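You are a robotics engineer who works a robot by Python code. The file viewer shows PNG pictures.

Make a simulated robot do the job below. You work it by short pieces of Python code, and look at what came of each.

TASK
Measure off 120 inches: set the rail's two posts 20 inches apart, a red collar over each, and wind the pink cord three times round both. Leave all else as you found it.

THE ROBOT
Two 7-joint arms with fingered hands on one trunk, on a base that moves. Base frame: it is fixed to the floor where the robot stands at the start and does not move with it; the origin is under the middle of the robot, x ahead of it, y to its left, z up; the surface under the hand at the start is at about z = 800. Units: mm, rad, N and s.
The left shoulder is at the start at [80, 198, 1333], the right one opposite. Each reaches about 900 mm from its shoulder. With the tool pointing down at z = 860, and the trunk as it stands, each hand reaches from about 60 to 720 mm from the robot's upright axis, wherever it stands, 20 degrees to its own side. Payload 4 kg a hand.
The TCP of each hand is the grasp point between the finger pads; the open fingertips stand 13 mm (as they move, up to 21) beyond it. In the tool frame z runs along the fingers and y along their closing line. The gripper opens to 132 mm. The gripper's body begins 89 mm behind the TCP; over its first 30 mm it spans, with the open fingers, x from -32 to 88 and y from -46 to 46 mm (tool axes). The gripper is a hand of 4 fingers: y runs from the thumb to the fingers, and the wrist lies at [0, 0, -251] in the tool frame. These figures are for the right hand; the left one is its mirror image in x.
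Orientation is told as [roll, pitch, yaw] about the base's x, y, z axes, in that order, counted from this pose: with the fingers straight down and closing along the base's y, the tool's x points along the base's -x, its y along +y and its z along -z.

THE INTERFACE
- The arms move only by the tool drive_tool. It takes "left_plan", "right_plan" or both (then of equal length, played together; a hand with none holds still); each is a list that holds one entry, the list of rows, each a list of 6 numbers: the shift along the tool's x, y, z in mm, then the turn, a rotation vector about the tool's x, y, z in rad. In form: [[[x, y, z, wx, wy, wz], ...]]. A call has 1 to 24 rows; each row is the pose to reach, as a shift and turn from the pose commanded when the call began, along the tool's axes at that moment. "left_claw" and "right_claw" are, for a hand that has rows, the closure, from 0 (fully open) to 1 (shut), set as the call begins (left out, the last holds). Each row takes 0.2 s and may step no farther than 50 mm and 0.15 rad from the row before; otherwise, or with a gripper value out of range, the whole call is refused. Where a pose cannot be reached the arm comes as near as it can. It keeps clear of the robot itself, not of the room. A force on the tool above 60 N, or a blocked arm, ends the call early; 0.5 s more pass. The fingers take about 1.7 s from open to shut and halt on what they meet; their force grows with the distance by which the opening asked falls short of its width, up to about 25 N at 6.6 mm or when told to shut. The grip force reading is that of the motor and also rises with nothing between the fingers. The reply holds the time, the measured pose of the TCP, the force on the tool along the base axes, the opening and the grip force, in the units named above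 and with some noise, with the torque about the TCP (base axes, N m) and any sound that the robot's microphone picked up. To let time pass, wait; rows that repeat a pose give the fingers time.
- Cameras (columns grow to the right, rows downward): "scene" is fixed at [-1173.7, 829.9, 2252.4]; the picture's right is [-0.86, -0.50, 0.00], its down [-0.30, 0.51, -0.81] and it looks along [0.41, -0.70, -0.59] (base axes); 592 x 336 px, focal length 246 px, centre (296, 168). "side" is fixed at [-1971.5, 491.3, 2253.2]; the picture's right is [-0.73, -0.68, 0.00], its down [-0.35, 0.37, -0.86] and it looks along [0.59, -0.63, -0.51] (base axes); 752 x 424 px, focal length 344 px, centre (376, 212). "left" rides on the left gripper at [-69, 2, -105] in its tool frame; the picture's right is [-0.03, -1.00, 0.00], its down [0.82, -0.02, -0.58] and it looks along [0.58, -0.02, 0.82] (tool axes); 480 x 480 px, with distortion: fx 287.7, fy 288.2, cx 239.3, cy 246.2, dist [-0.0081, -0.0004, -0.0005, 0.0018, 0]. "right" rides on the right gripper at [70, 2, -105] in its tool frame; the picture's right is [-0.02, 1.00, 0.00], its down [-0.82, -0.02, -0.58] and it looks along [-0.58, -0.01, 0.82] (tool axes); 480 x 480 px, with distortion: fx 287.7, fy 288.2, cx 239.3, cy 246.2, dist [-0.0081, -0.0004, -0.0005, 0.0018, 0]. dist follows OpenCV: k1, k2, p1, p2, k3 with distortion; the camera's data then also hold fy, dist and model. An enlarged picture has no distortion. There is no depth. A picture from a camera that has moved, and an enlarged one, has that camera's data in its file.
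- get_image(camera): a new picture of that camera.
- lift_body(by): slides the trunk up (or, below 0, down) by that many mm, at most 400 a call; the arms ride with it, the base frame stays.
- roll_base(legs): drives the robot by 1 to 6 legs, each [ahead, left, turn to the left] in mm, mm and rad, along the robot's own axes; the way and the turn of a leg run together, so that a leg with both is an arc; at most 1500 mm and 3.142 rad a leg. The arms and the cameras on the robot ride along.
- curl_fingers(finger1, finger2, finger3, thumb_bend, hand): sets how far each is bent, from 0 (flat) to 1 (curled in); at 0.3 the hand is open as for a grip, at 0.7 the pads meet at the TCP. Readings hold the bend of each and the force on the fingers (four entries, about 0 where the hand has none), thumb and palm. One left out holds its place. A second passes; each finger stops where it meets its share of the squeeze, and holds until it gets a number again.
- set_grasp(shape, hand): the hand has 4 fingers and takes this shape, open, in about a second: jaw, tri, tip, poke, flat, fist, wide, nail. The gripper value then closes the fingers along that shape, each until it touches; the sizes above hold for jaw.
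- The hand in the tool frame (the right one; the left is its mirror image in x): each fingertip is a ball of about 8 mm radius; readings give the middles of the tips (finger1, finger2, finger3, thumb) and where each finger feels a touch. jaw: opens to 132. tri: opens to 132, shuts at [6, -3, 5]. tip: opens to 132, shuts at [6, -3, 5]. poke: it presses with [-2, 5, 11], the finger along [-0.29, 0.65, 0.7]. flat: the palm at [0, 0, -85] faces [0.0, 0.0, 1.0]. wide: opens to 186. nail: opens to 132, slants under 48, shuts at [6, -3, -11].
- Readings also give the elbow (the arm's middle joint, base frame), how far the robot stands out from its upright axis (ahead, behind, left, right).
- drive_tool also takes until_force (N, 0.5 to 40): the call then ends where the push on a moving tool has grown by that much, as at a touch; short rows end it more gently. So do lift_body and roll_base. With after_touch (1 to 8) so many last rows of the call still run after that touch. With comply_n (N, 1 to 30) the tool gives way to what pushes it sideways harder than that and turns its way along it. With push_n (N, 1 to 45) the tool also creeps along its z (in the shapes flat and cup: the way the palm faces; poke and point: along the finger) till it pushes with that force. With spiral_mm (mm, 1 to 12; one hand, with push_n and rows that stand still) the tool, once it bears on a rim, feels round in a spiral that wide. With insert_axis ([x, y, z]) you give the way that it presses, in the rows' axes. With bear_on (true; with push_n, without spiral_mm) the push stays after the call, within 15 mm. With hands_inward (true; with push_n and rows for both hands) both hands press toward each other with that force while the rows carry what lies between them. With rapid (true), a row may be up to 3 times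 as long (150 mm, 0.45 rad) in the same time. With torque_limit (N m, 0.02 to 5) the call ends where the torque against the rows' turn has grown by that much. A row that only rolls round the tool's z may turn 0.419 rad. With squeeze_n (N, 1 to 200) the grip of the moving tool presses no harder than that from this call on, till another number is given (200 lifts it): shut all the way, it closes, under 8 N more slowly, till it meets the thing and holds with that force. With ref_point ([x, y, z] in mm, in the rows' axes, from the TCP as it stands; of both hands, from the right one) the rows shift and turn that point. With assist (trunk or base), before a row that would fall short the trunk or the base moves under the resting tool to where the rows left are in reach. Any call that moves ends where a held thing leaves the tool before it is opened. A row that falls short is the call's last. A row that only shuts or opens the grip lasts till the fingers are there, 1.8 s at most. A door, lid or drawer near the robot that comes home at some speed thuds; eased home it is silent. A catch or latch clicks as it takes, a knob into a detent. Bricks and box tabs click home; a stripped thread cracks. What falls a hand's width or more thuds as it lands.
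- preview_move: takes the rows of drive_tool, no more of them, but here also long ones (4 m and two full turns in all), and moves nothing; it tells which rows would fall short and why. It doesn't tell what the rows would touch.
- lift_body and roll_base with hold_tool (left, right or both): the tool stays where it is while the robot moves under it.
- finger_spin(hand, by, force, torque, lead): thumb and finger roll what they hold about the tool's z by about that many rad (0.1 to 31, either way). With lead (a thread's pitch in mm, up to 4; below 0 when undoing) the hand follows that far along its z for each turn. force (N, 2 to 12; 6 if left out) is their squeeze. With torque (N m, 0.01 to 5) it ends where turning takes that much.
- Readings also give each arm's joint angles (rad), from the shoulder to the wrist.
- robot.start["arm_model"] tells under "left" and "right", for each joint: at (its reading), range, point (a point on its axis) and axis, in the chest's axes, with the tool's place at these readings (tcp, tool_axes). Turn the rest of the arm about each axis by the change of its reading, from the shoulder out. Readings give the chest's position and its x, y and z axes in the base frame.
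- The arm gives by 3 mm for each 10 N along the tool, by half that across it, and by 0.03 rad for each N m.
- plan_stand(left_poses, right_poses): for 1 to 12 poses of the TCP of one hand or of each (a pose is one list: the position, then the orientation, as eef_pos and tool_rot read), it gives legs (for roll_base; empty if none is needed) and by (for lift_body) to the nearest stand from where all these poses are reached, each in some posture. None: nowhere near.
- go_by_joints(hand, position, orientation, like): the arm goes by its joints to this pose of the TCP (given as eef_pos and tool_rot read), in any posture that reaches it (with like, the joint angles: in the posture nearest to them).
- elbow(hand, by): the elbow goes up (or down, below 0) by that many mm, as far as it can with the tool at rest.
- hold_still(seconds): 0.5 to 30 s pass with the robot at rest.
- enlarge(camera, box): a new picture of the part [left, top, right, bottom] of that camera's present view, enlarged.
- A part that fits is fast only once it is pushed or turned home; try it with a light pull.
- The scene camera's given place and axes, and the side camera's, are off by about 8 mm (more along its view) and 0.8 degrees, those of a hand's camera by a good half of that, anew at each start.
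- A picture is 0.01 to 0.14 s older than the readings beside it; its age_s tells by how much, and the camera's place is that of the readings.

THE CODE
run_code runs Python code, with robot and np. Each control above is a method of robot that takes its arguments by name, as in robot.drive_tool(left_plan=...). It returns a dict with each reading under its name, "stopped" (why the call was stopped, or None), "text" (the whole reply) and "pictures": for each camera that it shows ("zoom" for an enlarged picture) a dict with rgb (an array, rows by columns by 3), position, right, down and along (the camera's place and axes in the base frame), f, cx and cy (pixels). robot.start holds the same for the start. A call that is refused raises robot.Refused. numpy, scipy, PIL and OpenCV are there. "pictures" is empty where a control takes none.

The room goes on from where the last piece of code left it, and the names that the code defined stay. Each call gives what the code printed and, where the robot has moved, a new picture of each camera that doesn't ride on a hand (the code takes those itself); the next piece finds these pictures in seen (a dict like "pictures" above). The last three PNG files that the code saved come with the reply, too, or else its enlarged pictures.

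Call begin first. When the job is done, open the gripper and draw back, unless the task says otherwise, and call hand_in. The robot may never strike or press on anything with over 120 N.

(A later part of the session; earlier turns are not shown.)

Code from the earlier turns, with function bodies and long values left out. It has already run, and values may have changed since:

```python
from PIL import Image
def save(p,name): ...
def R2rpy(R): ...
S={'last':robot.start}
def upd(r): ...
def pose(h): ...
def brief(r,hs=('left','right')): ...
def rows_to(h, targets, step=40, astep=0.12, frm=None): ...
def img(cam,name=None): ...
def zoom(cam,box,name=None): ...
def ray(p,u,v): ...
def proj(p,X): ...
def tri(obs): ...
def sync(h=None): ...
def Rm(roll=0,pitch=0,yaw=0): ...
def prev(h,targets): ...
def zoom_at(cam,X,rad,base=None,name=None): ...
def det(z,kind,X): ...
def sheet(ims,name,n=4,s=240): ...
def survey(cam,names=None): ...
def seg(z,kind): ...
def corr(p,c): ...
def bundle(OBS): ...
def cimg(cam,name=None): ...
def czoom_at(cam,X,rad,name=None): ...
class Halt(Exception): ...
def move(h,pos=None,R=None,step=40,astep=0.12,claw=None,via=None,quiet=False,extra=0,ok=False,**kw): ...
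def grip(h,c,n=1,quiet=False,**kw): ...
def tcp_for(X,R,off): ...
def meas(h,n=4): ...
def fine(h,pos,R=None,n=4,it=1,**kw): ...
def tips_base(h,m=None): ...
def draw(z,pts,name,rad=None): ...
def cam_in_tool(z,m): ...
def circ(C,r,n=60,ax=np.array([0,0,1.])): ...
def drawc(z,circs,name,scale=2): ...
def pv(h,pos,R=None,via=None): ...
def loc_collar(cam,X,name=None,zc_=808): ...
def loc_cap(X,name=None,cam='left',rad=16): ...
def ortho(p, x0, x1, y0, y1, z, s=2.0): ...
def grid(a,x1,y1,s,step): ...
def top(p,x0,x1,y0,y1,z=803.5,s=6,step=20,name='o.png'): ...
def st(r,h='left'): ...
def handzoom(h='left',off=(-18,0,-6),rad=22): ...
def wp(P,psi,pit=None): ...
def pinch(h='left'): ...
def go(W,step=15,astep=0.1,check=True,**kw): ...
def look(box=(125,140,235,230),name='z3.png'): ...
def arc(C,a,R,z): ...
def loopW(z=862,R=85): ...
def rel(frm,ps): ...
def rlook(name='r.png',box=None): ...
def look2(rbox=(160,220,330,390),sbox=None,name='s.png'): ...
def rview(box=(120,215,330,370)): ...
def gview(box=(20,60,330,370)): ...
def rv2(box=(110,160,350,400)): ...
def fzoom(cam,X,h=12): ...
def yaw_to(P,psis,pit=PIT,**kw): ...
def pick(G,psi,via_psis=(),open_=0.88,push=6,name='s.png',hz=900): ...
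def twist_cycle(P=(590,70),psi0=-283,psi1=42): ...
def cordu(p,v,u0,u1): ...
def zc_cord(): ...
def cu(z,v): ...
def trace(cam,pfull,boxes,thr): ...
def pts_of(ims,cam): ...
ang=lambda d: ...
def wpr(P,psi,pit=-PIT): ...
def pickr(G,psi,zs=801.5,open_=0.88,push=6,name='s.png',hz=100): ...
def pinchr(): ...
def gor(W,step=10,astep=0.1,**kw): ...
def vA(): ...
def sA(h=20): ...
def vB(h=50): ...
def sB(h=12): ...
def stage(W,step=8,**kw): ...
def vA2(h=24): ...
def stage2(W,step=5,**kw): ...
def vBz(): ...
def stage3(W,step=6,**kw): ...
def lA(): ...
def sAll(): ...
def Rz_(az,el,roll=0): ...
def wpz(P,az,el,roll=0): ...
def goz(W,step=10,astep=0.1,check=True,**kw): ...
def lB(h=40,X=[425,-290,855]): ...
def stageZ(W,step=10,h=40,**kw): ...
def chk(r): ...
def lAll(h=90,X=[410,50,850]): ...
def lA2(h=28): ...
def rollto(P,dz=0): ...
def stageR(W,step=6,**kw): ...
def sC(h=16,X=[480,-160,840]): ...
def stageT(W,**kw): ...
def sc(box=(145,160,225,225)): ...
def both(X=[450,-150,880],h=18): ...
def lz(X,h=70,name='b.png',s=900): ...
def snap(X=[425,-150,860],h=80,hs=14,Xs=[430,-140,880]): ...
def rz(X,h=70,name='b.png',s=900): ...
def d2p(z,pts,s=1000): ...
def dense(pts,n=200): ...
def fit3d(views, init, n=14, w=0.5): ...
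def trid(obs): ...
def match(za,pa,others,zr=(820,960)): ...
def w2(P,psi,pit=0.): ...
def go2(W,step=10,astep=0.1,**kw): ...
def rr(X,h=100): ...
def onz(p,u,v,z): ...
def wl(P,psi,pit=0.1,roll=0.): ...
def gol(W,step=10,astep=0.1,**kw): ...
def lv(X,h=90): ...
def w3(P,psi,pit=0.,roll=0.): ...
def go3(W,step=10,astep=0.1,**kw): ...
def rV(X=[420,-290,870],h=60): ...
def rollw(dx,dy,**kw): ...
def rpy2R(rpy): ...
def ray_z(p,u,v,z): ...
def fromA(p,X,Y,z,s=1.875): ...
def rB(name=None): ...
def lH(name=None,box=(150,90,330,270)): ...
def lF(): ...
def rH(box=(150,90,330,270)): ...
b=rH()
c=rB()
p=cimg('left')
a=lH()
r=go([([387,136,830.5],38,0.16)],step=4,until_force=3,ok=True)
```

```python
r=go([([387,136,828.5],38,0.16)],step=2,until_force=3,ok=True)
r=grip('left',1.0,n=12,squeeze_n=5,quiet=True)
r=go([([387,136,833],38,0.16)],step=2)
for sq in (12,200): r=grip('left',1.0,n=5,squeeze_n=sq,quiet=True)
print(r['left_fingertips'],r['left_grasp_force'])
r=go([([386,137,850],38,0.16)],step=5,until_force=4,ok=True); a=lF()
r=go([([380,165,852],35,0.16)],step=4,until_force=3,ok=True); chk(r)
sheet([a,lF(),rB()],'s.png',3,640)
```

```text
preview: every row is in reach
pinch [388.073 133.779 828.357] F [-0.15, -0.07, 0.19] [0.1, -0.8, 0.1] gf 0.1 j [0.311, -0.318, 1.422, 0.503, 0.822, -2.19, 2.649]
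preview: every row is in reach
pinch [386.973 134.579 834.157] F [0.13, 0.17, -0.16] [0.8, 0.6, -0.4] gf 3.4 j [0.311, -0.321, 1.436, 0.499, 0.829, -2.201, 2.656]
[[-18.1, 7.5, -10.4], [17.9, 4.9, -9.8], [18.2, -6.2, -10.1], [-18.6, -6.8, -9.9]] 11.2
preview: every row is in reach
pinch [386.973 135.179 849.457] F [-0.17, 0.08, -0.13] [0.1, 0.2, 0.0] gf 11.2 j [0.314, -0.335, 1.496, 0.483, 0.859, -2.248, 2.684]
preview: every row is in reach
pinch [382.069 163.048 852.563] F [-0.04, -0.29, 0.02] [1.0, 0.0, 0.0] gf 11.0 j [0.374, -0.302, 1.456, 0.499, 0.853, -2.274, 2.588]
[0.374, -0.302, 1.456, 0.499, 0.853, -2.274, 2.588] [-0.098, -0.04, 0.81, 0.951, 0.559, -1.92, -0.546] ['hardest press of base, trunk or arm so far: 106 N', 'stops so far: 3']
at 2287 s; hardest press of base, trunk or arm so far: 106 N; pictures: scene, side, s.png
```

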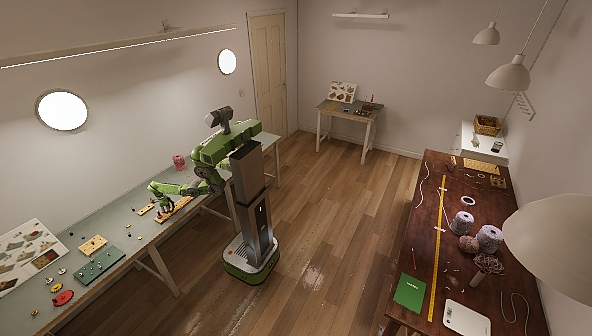

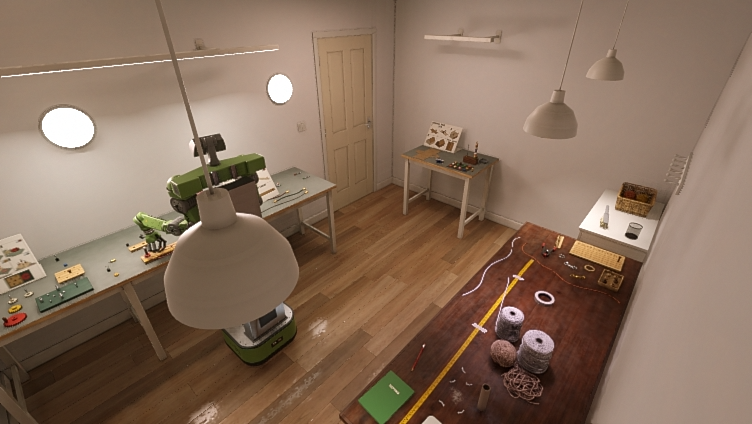

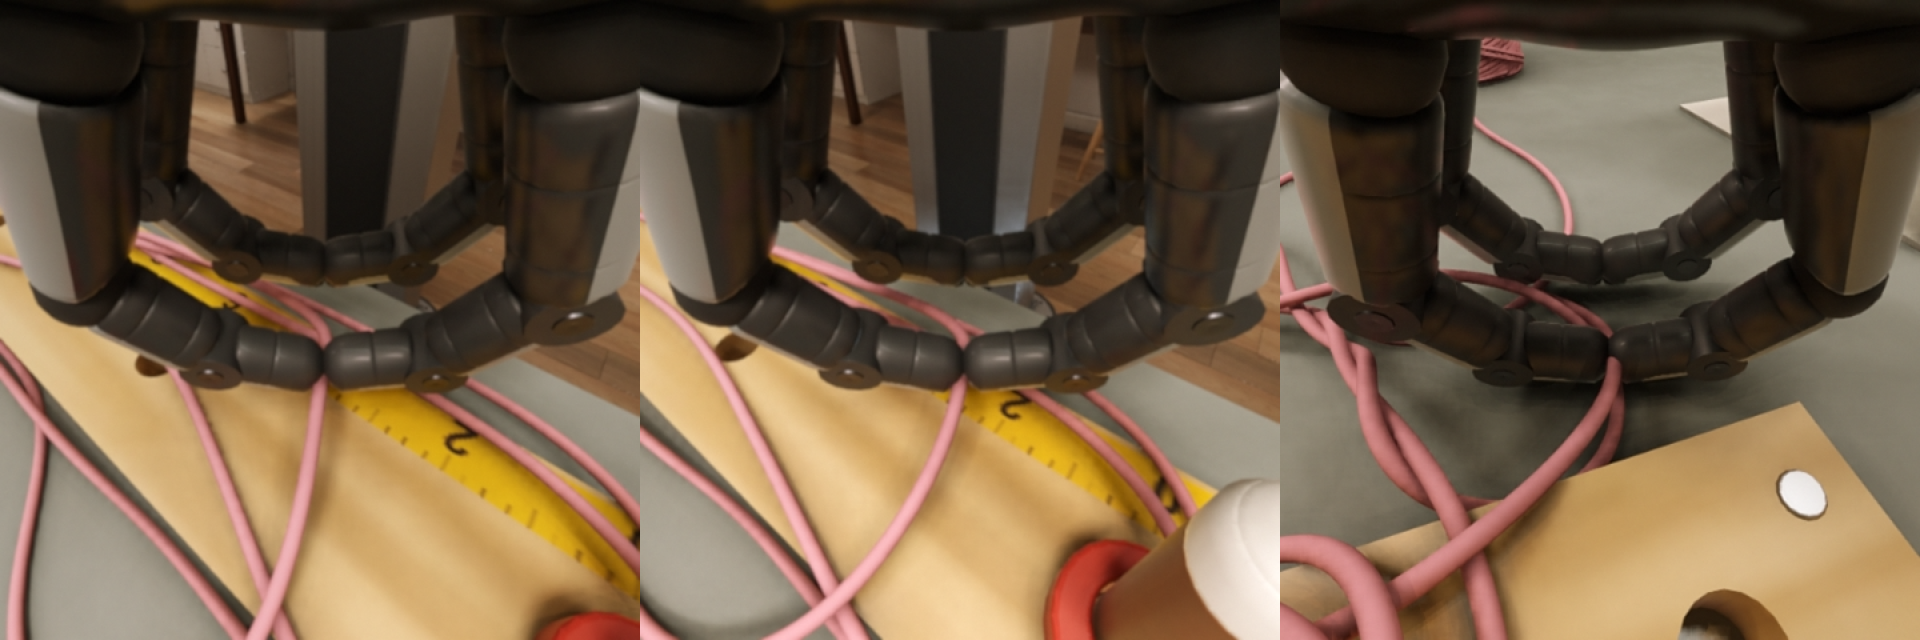

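```python
r=go([([376,192,856],32,0.16)],step=4,until_force=3,ok=True); a=lF(); b=rB()
r=go([([375,196,890],28,0.16),([375,208,916],24,0.16)],step=5,until_force=3,ok=True); chk(r)
sheet([a,b,sB(16),lF(),rB(),sC(22,[420,170,860])],'s.png',3,600)
```

```text
preview: every row is in reach
pinch [376.721 190.39  856.97 ] F [-0.36, -0.14, -0.07] [-0.8, 0.0, 0.3] gf 10.9 j [0.435, -0.253, 1.426, 0.501, 0.866, -2.316, 2.501]
preview: every row is in reach
pinch [376.107 206.709 915.739] F [-0.39, 0.07, -0.02] [0.6, -0.9, -0.7] gf 11.7 j [0.461, -0.218, 1.583, 0.405, 0.972, -2.499, 2.461]
[0.461, -0.218, 1.583, 0.405, 0.972, -2.499, 2.461] [-0.098, -0.042, 0.82, 0.955, 0.565, -1.934, -0.539] ['hardest press of base, trunk or arm so far: 106 N', 'stops so far: 3']
at 2292 s; hardest press of base, trunk or arm so far: 106 N; pictures: scene, side, s.png
```

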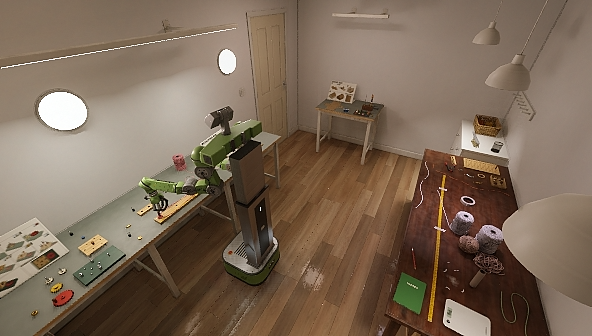

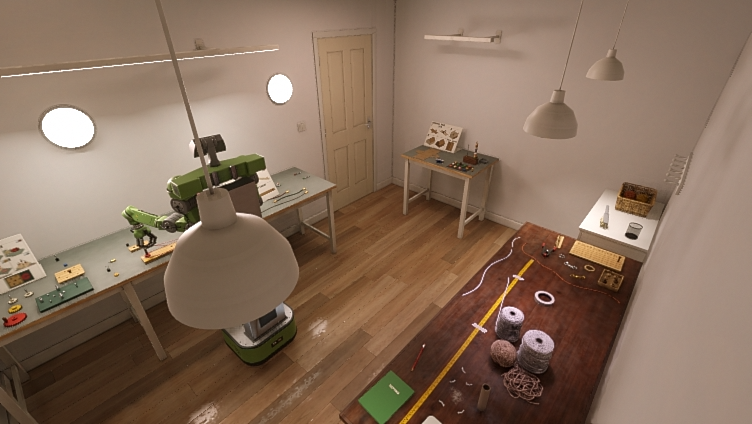

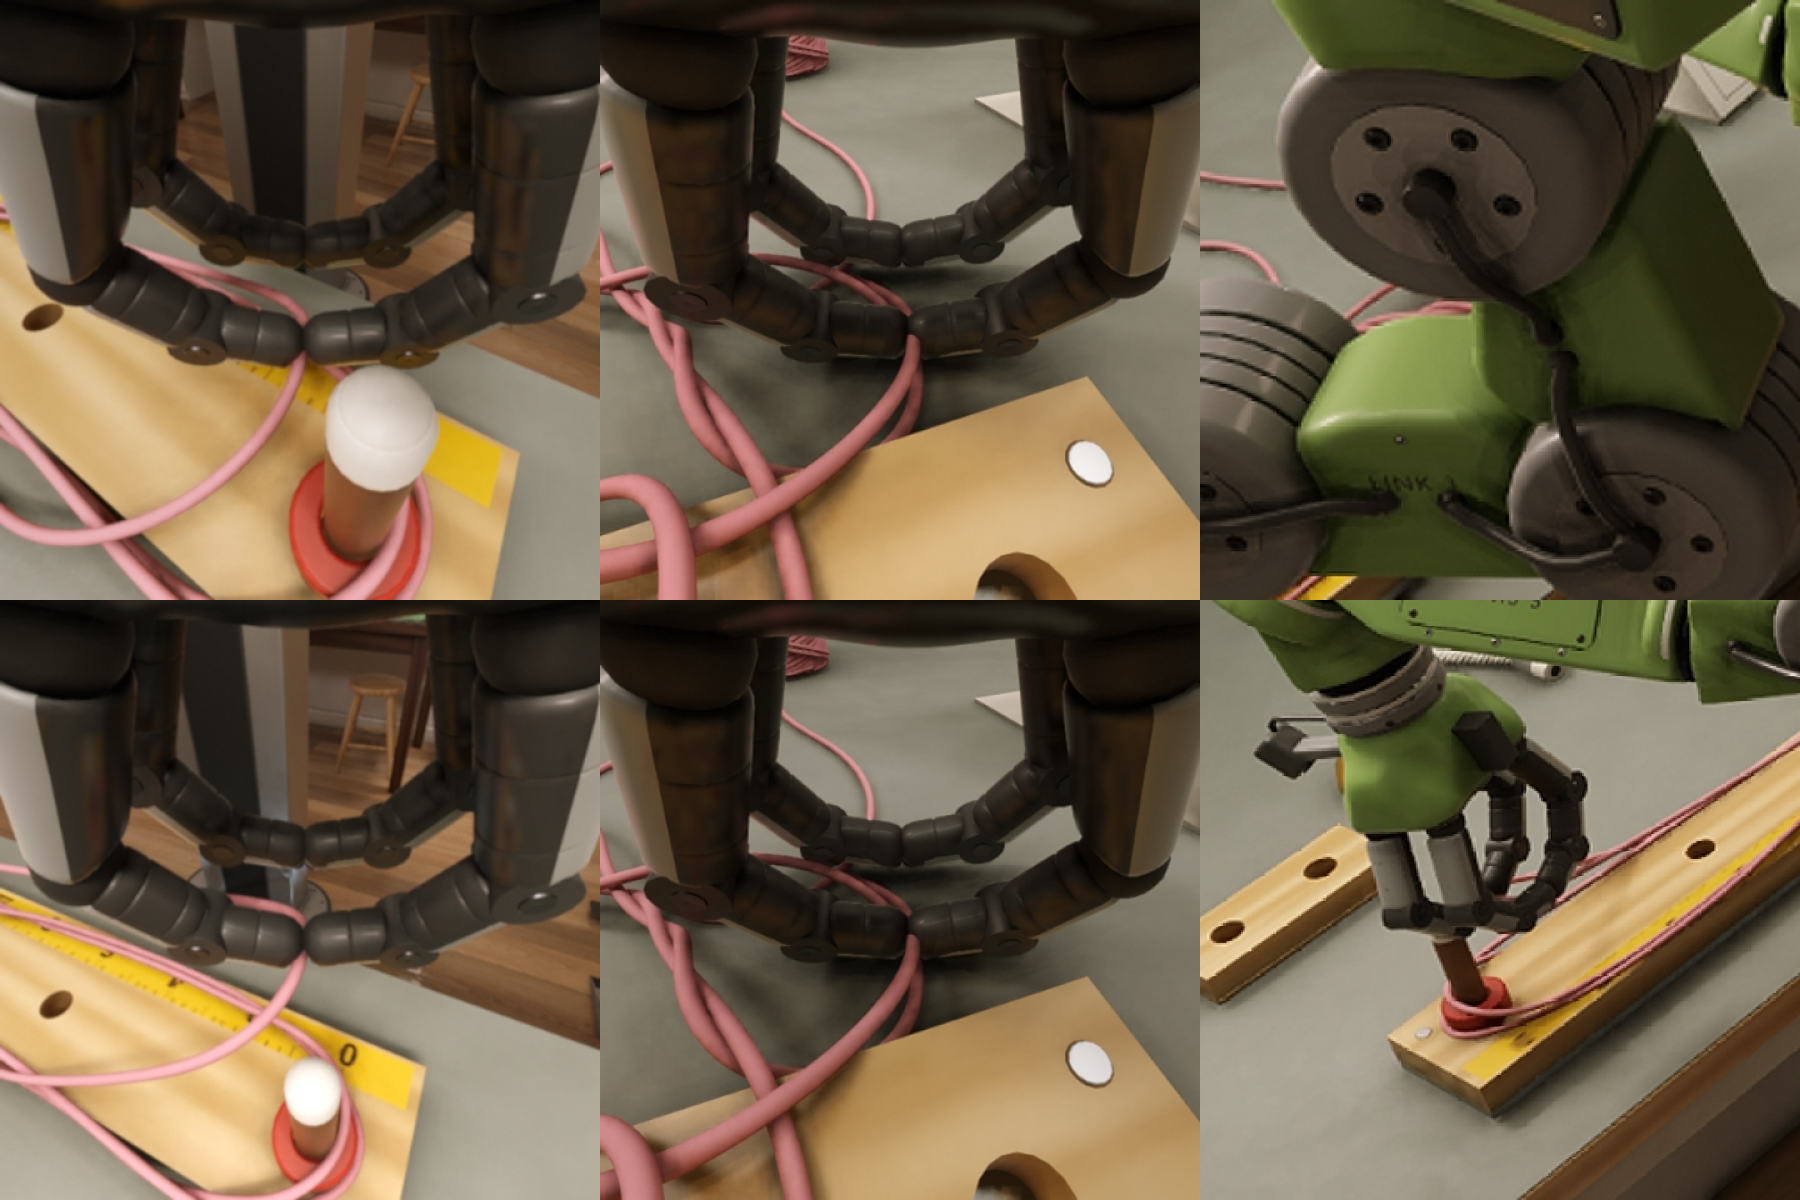

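```python
a=sC(26,[430,60,840]); b=sC(14,[435,-120,830])
p=cimg('left'); c=zoom('left',[300,0,480,180])['rgb'][::-1,::-1].copy()
seen['side']=robot.get_image(camera='side')['pictures']['side']; d=fzoom('side',[420,150,860],22)
sheet([a,b,c,d],'s.png',2,800)
```

```text
at 2292 s; hardest press of base, trunk or arm so far: 106 N; pictures: s.png
```

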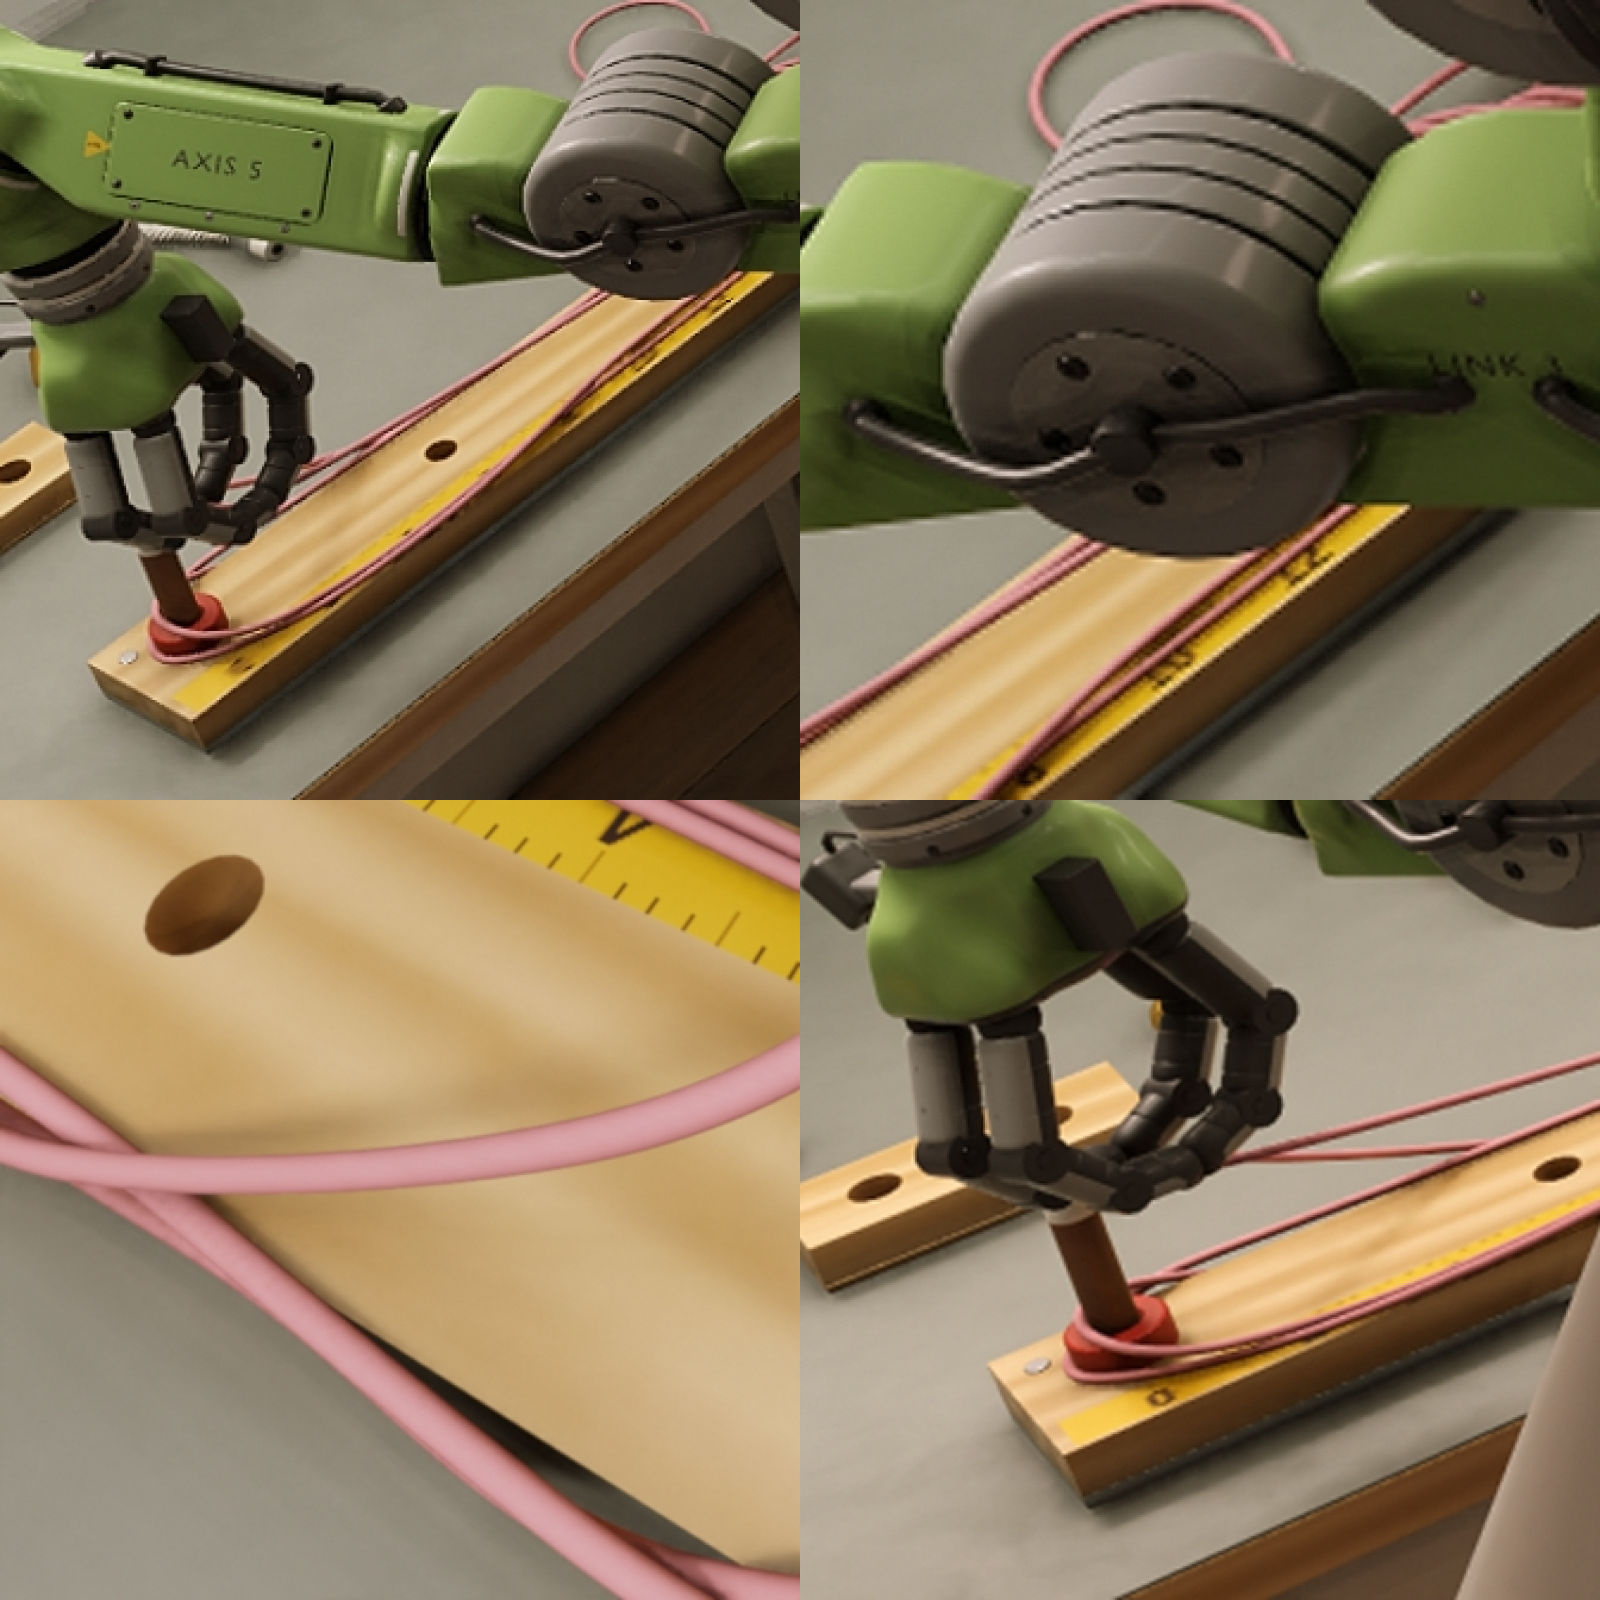

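```python
r=go([([420,198,918],12,0.16),([466,190,912],0,0.16),([466,190,846],0,0.16)],step=7,until_force=3,ok=True); chk(r)
a=lF(); b=rB()
grip('left',0.88,n=4,quiet=True); grip('left',0.82,n=3,quiet=True)
r=go([([466,190,910],0,0.16),([420,180,925],20,0.16)],step=10,until_force=4,ok=True); grip('left',0.5,n=4,quiet=True)
p=cimg('left'); top(p,340,500,100,260,z=833,s=5,name='o.png')
sheet([a,b,sC(20,[430,170,850])],'s.png',3,640)
```

```text
preview: every row is in reach
pinch [467.763 187.924 847.026] F [0.02, 0.19, 0.13] [0.0, -0.9, 0.0] gf 11.2 j [0.325, 0.229, 0.955, 0.459, 0.745, -2.241, 1.991]
[0.325, 0.229, 0.955, 0.459, 0.745, -2.241, 1.991] [-0.098, -0.058, 0.859, 0.92, 0.559, -1.918, -0.546] ['hardest press of base, trunk or arm so far: 106 N', 'stops so far: 3']
preview: every row is in reach
pinch [420.322 178.045 925.909] F [-0.02, -0.25, -0.02] [0.1, 0.9, 0.7] gf 0.0 j [0.358, -0.058, 1.506, 0.326, 0.976, -2.499, 2.484]
at 2309 s; hardest press of base, trunk or arm so far: 106 N; pictures: scene, side, o.png, s.png
```

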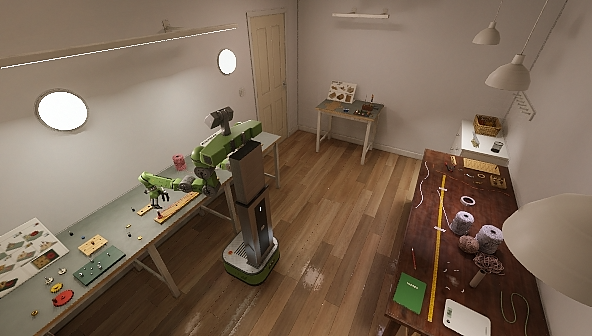

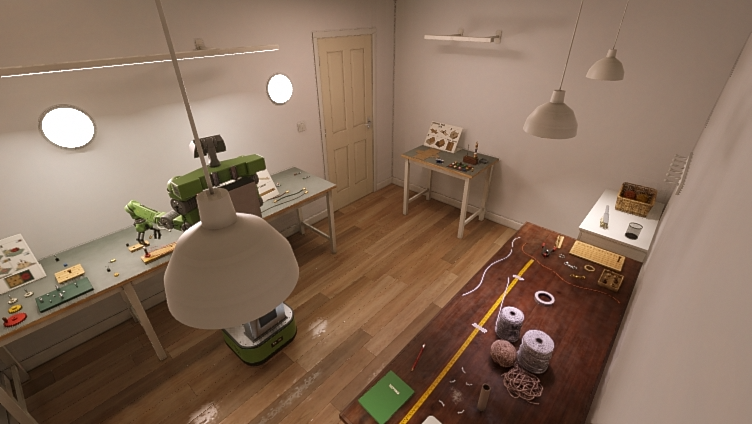

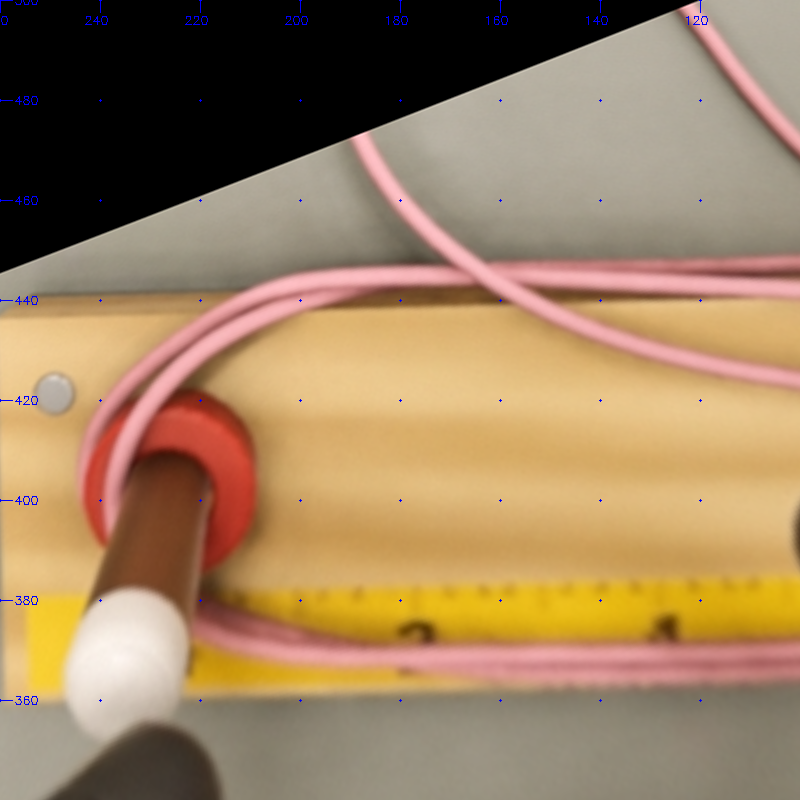

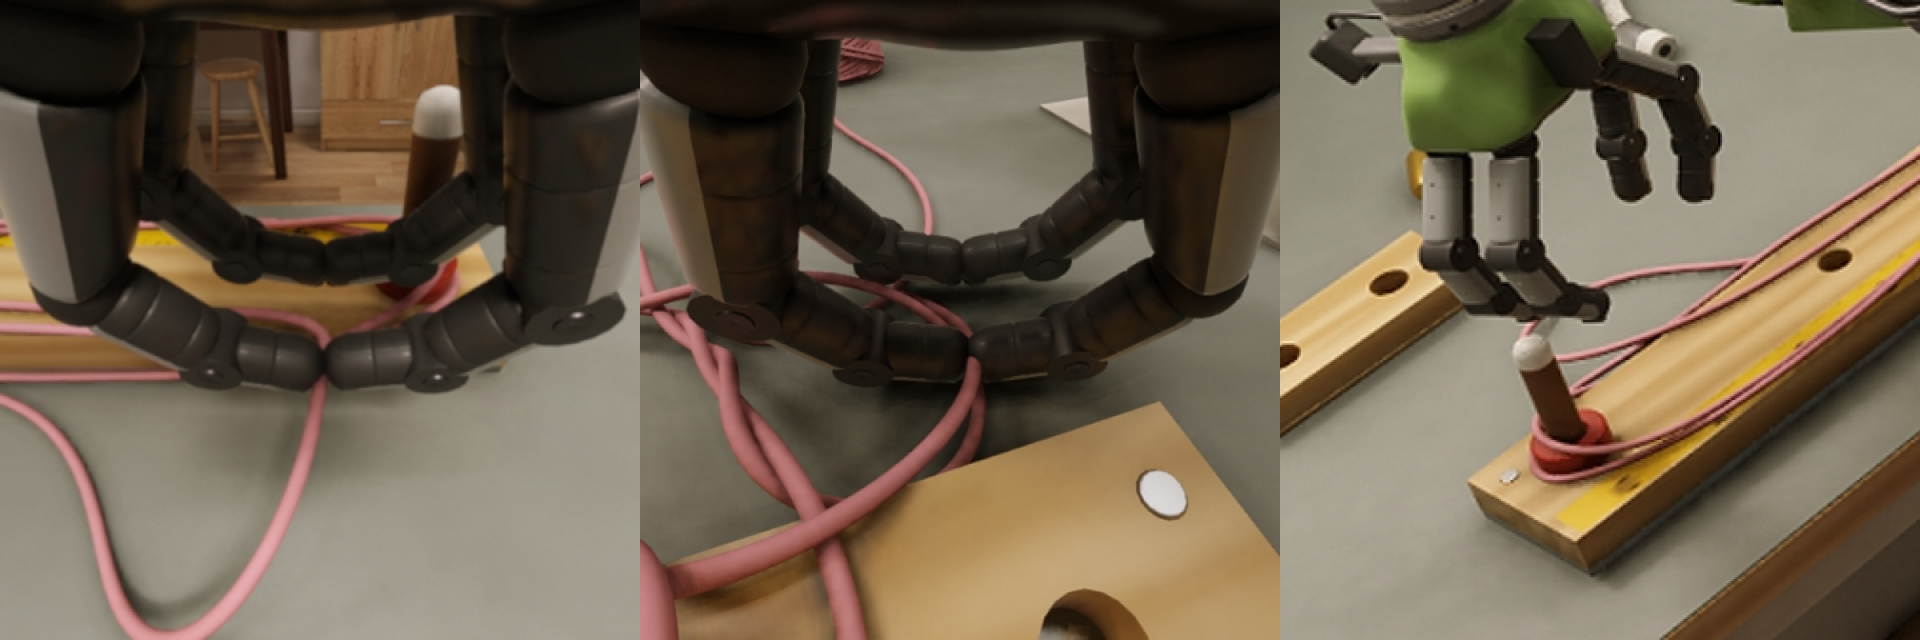

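```python
r=go([([440,150,960],-10,0.0),([450,100,985],-30,-0.35)],step=20,astep=0.12,claw=0.0); chk(r)
p=cimg('left'); top(p,340,580,-80,280,z=820,s=3.2,name='o.png')
Image.fromarray(p['rgb'][::-1,::-1]).resize((900,900)).save('a.png')
Image.fromarray(sC(16,[530,-240,810])).resize((800,800)).save('b.png')
```

```text
preview: every row is in reach
pinch [450.828  97.433 985.627] F [-0.07, -0.06, 0.27] [-0.4, -0.6, 0.4] gf 0.0 j [0.347, -0.407, 1.525, 0.962, 1.166, -2.353, 1.635]
[0.347, -0.407, 1.525, 0.962, 1.166, -2.353, 1.635] [-0.098, -0.094, 0.969, 0.846, 0.559, -1.92, -0.546] ['hardest press of base, trunk or arm so far: 106 N', 'stops so far: 3']
at 2311 s; hardest press of base, trunk or arm so far: 106 N; pictures: scene, side, o.png, a.png, b.png
```

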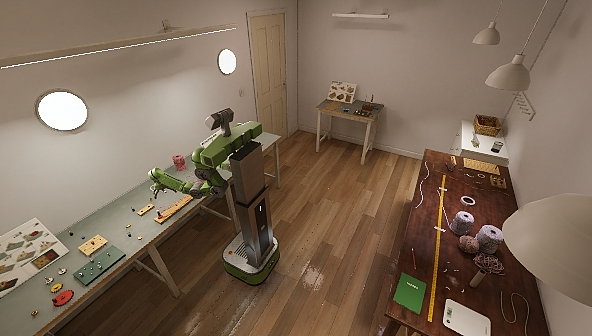

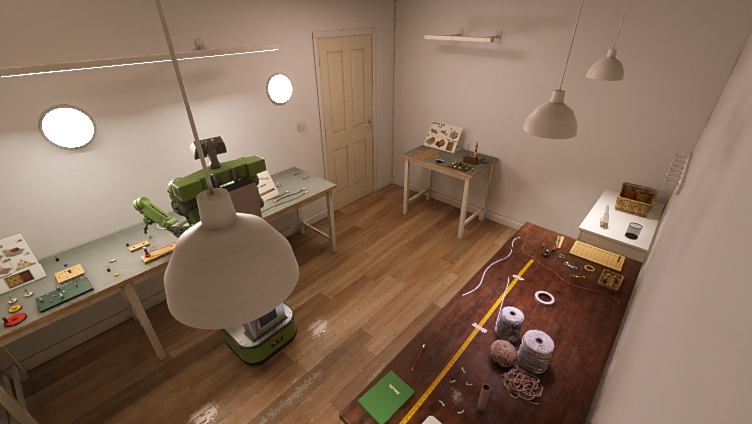

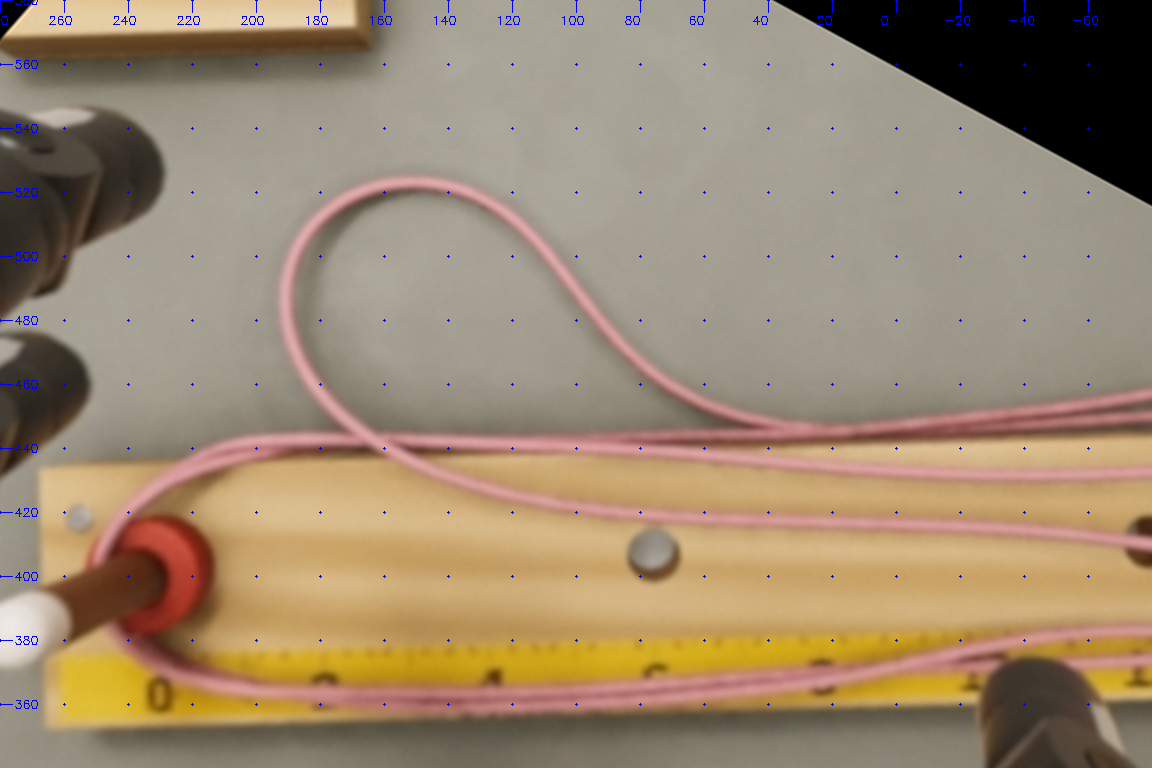

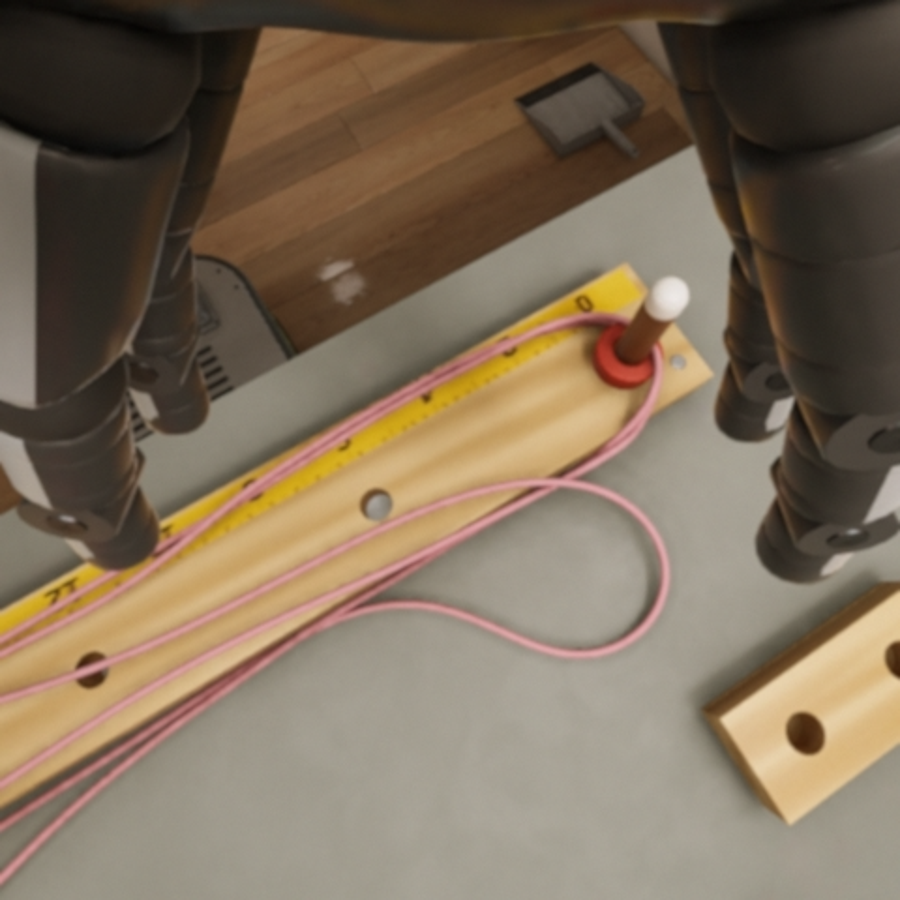

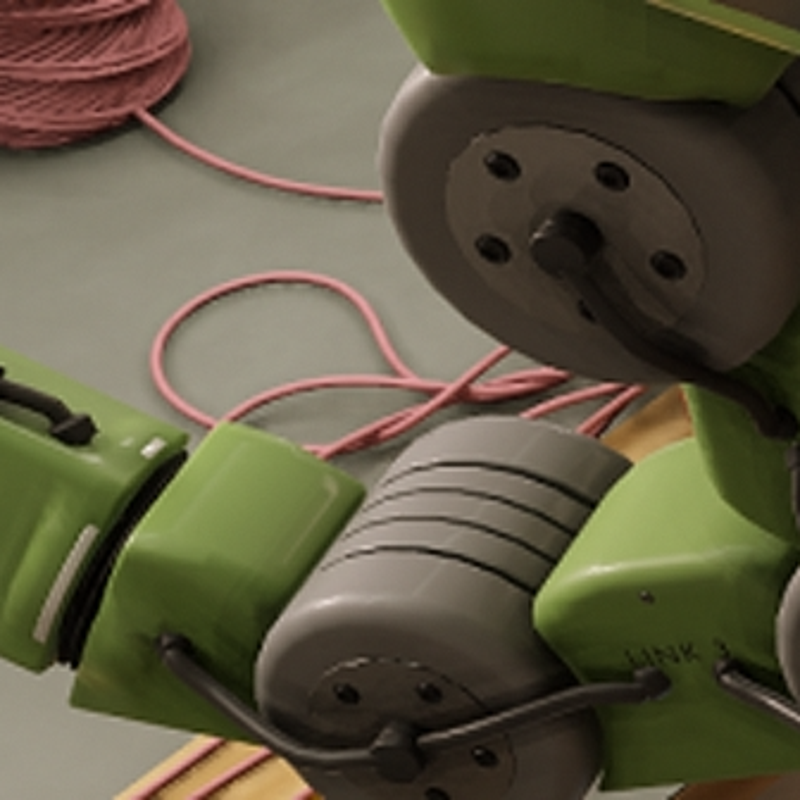

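```python
r=go([([480,150,985],-60,0.0),([480,150,985],-170,0.16),([480,120,960],-270,0.25)],step=20,astep=0.14); chk(r)
z1=lz([490,-260,815],55,name='a.png'); z2=lz([430,-120,830],75,name='b.png')
```

```text
preview: every row is in reach
pinch [481.22  117.377 959.715] F [0.39, 0.05, -0.07] [-0.3, 0.9, 0.2] gf 0.0 j [0.279, 0.143, 1.141, 0.625, 1.339, -2.616, -2.299]
[0.279, 0.143, 1.141, 0.625, 1.339, -2.616, -2.299] [-0.098, -0.016, 0.738, 0.99, 0.553, -1.908, -0.552] ['hardest press of base, trunk or arm so far: 106 N', 'stops so far: 3']
at 2319 s; hardest press of base, trunk or arm so far: 106 N; pictures: scene, side, a.png, b.png
```

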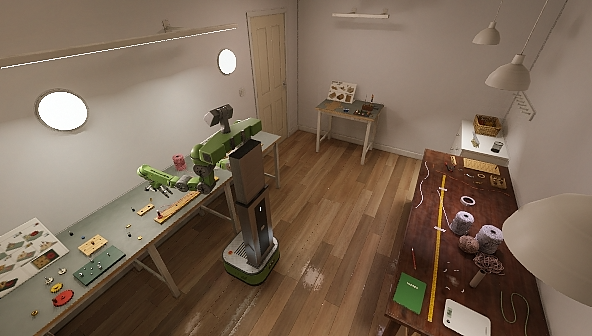

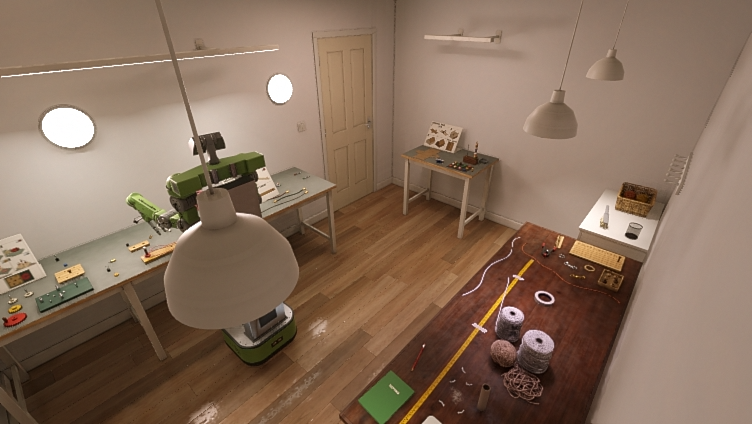

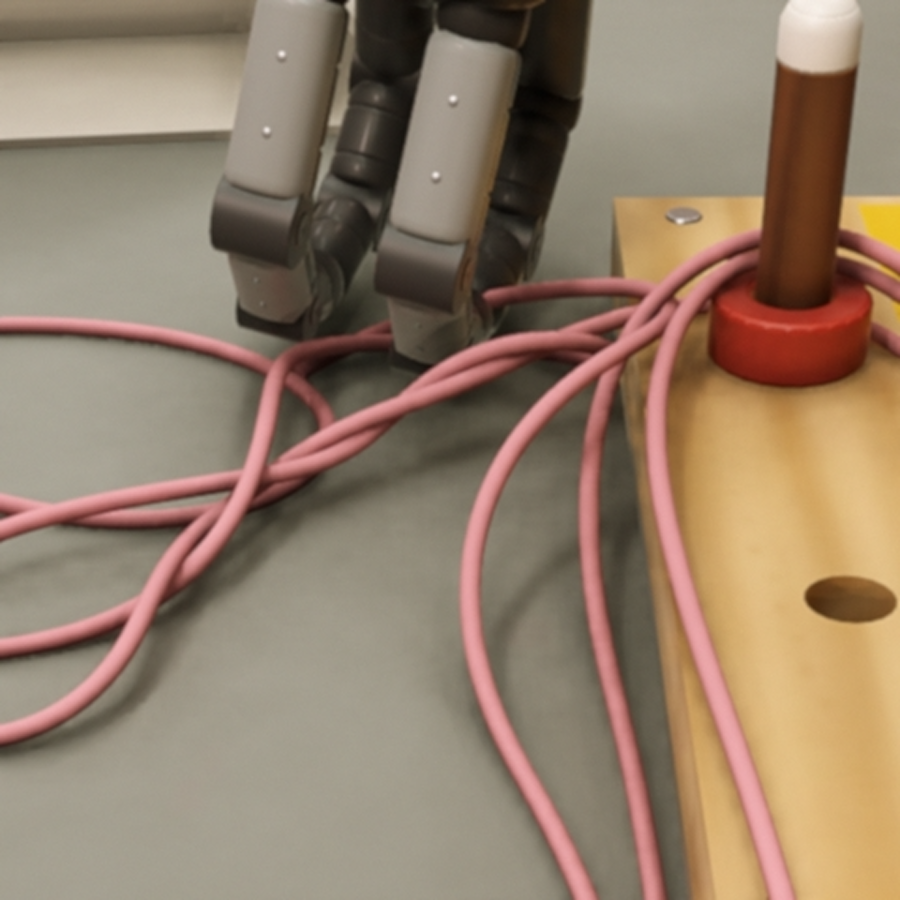

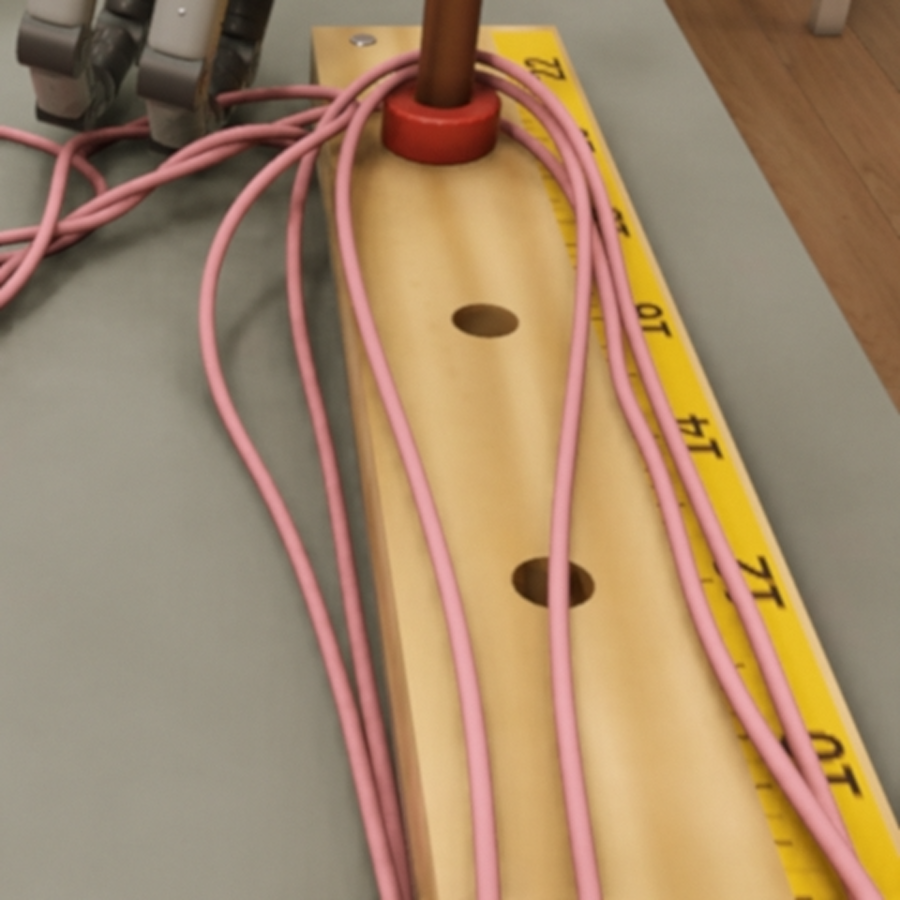

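```python
grip('left',0.88,n=9,quiet=True)
r=go([([436,35,900],-270,0.16),([436,35,860],-270,0.16)],step=15,until_force=5); chk(r)
p=cimg('left'); top(p,390,490,-20,80,z=828.5,s=7,name='o.png')
```

```text
preview: every row is in reach
pinch [437.517  33.777 859.352] F [-0.24, -0.31, 0.34] [0.3, 0.4, 0.2] gf 0.1 j [0.075, -0.161, 1.011, 0.974, 1.025, -2.323, -2.368]
[0.075, -0.161, 1.011, 0.974, 1.025, -2.323, -2.368] [-0.098, -0.014, 0.738, 0.988, 0.553, -1.908, -0.552] ['hardest press of base, trunk or arm so far: 106 N', 'stops so far: 3']
at 2330 s; hardest press of base, trunk or arm so far: 106 N; pictures: scene, side, o.png
```

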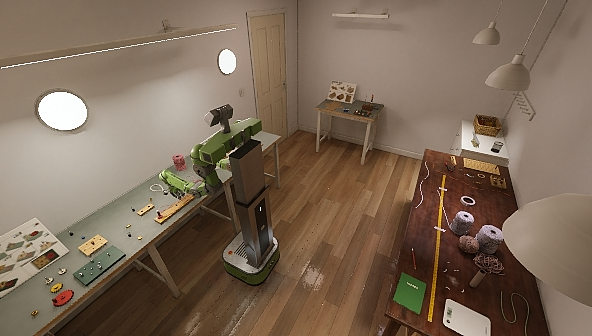

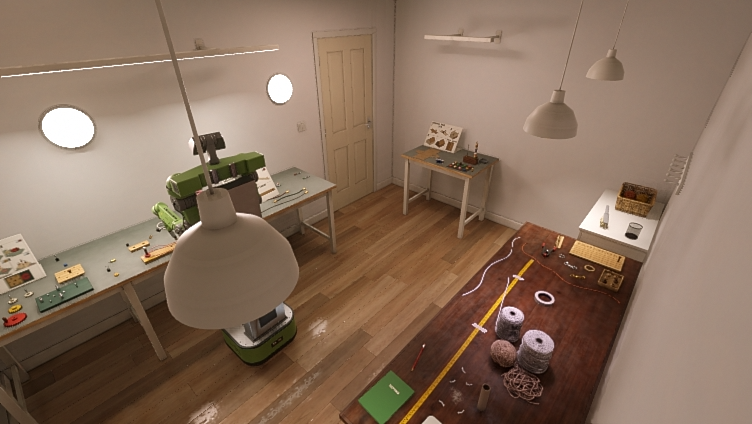

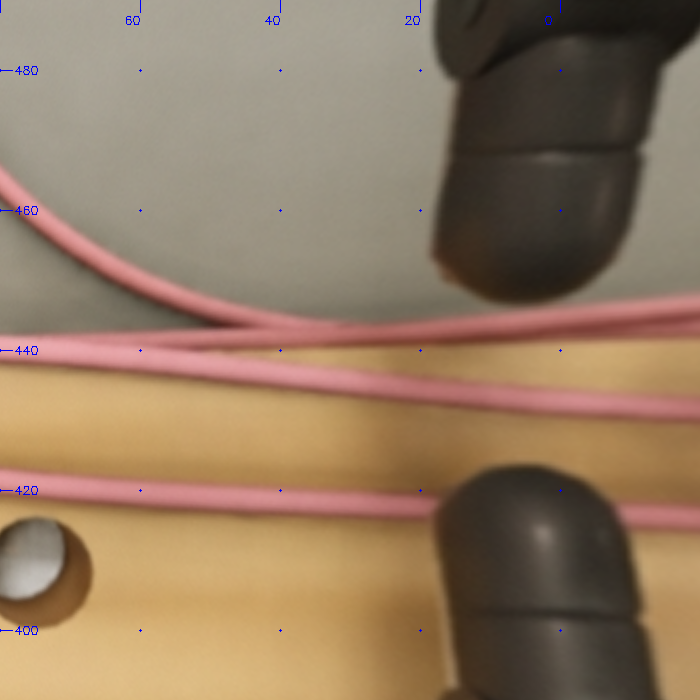

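```python
r=go([([436,35,838],-270,0.16),([436,35,828.3],-270,0.16)],step=3,until_force=3,ok=True); a=lH()
r=grip('left',1.0,n=12,squeeze_n=5,quiet=True)
r=go([([436,35,833],-270,0.16)],step=2)
for sq in (12,200): r=grip('left',1.0,n=5,squeeze_n=sq,quiet=True)
print(r['left_fingertips'],r['left_grasp_force'])
r=go([([445,33,842],-270,0.16)],step=4,until_force=3,ok=True)
sheet([a,lH(),lF()],'s.png',3,600)
```

```text
preview: every row is in reach
STOP stopped in row 14 (left hand): the force on the tool changed by as much as was asked; the commanded pose now lies on the row's line, as far along as the tool got
t 2333.1 stopped stopped in row 14 (left hand): the force on the tool changed by as much as was asked; the commanded pose now lies on the row's line, as far along as the tool got
  left pos [436.3, 14.6, 828.9] rot [-0.002, 0.162, 1.574] F [-0.3, 0.0, 0.9] T [0.04, 0.02, 0.0] w 15.2 gf 0.0
pinch [438.13   33.177 830.935] F [0.06, -1.15, 2.35] [-0.3, 0.0, 0.9] gf 0.0 j [0.073, -0.134, 0.918, 0.981, 0.955, -2.222, -2.443]
preview: every row is in reach
pinch [434.154  35.175 833.333] F [-0.19, -0.18, 0.42] [0.5, -0.9, 0.7] gf 4.3 j [0.08, -0.147, 0.925, 0.988, 0.96, -2.231, -2.445]
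[[-18.0, 4.7, -10.5], [18.1, 4.0, -8.7], [17.5, -4.7, -8.7], [-17.2, -3.0, -10.3]] 24.9
preview: every row is in reach
pinch [444.454  32.875 841.833] F [0.57, -0.21, -0.22] [-0.3, 1.1, -0.3] gf 24.6 j [0.073, -0.113, 0.934, 0.958, 0.972, -2.246, -2.424]
at 2341 s; hardest press of base, trunk or arm so far: 106 N; pictures: scene, side, s.png
```

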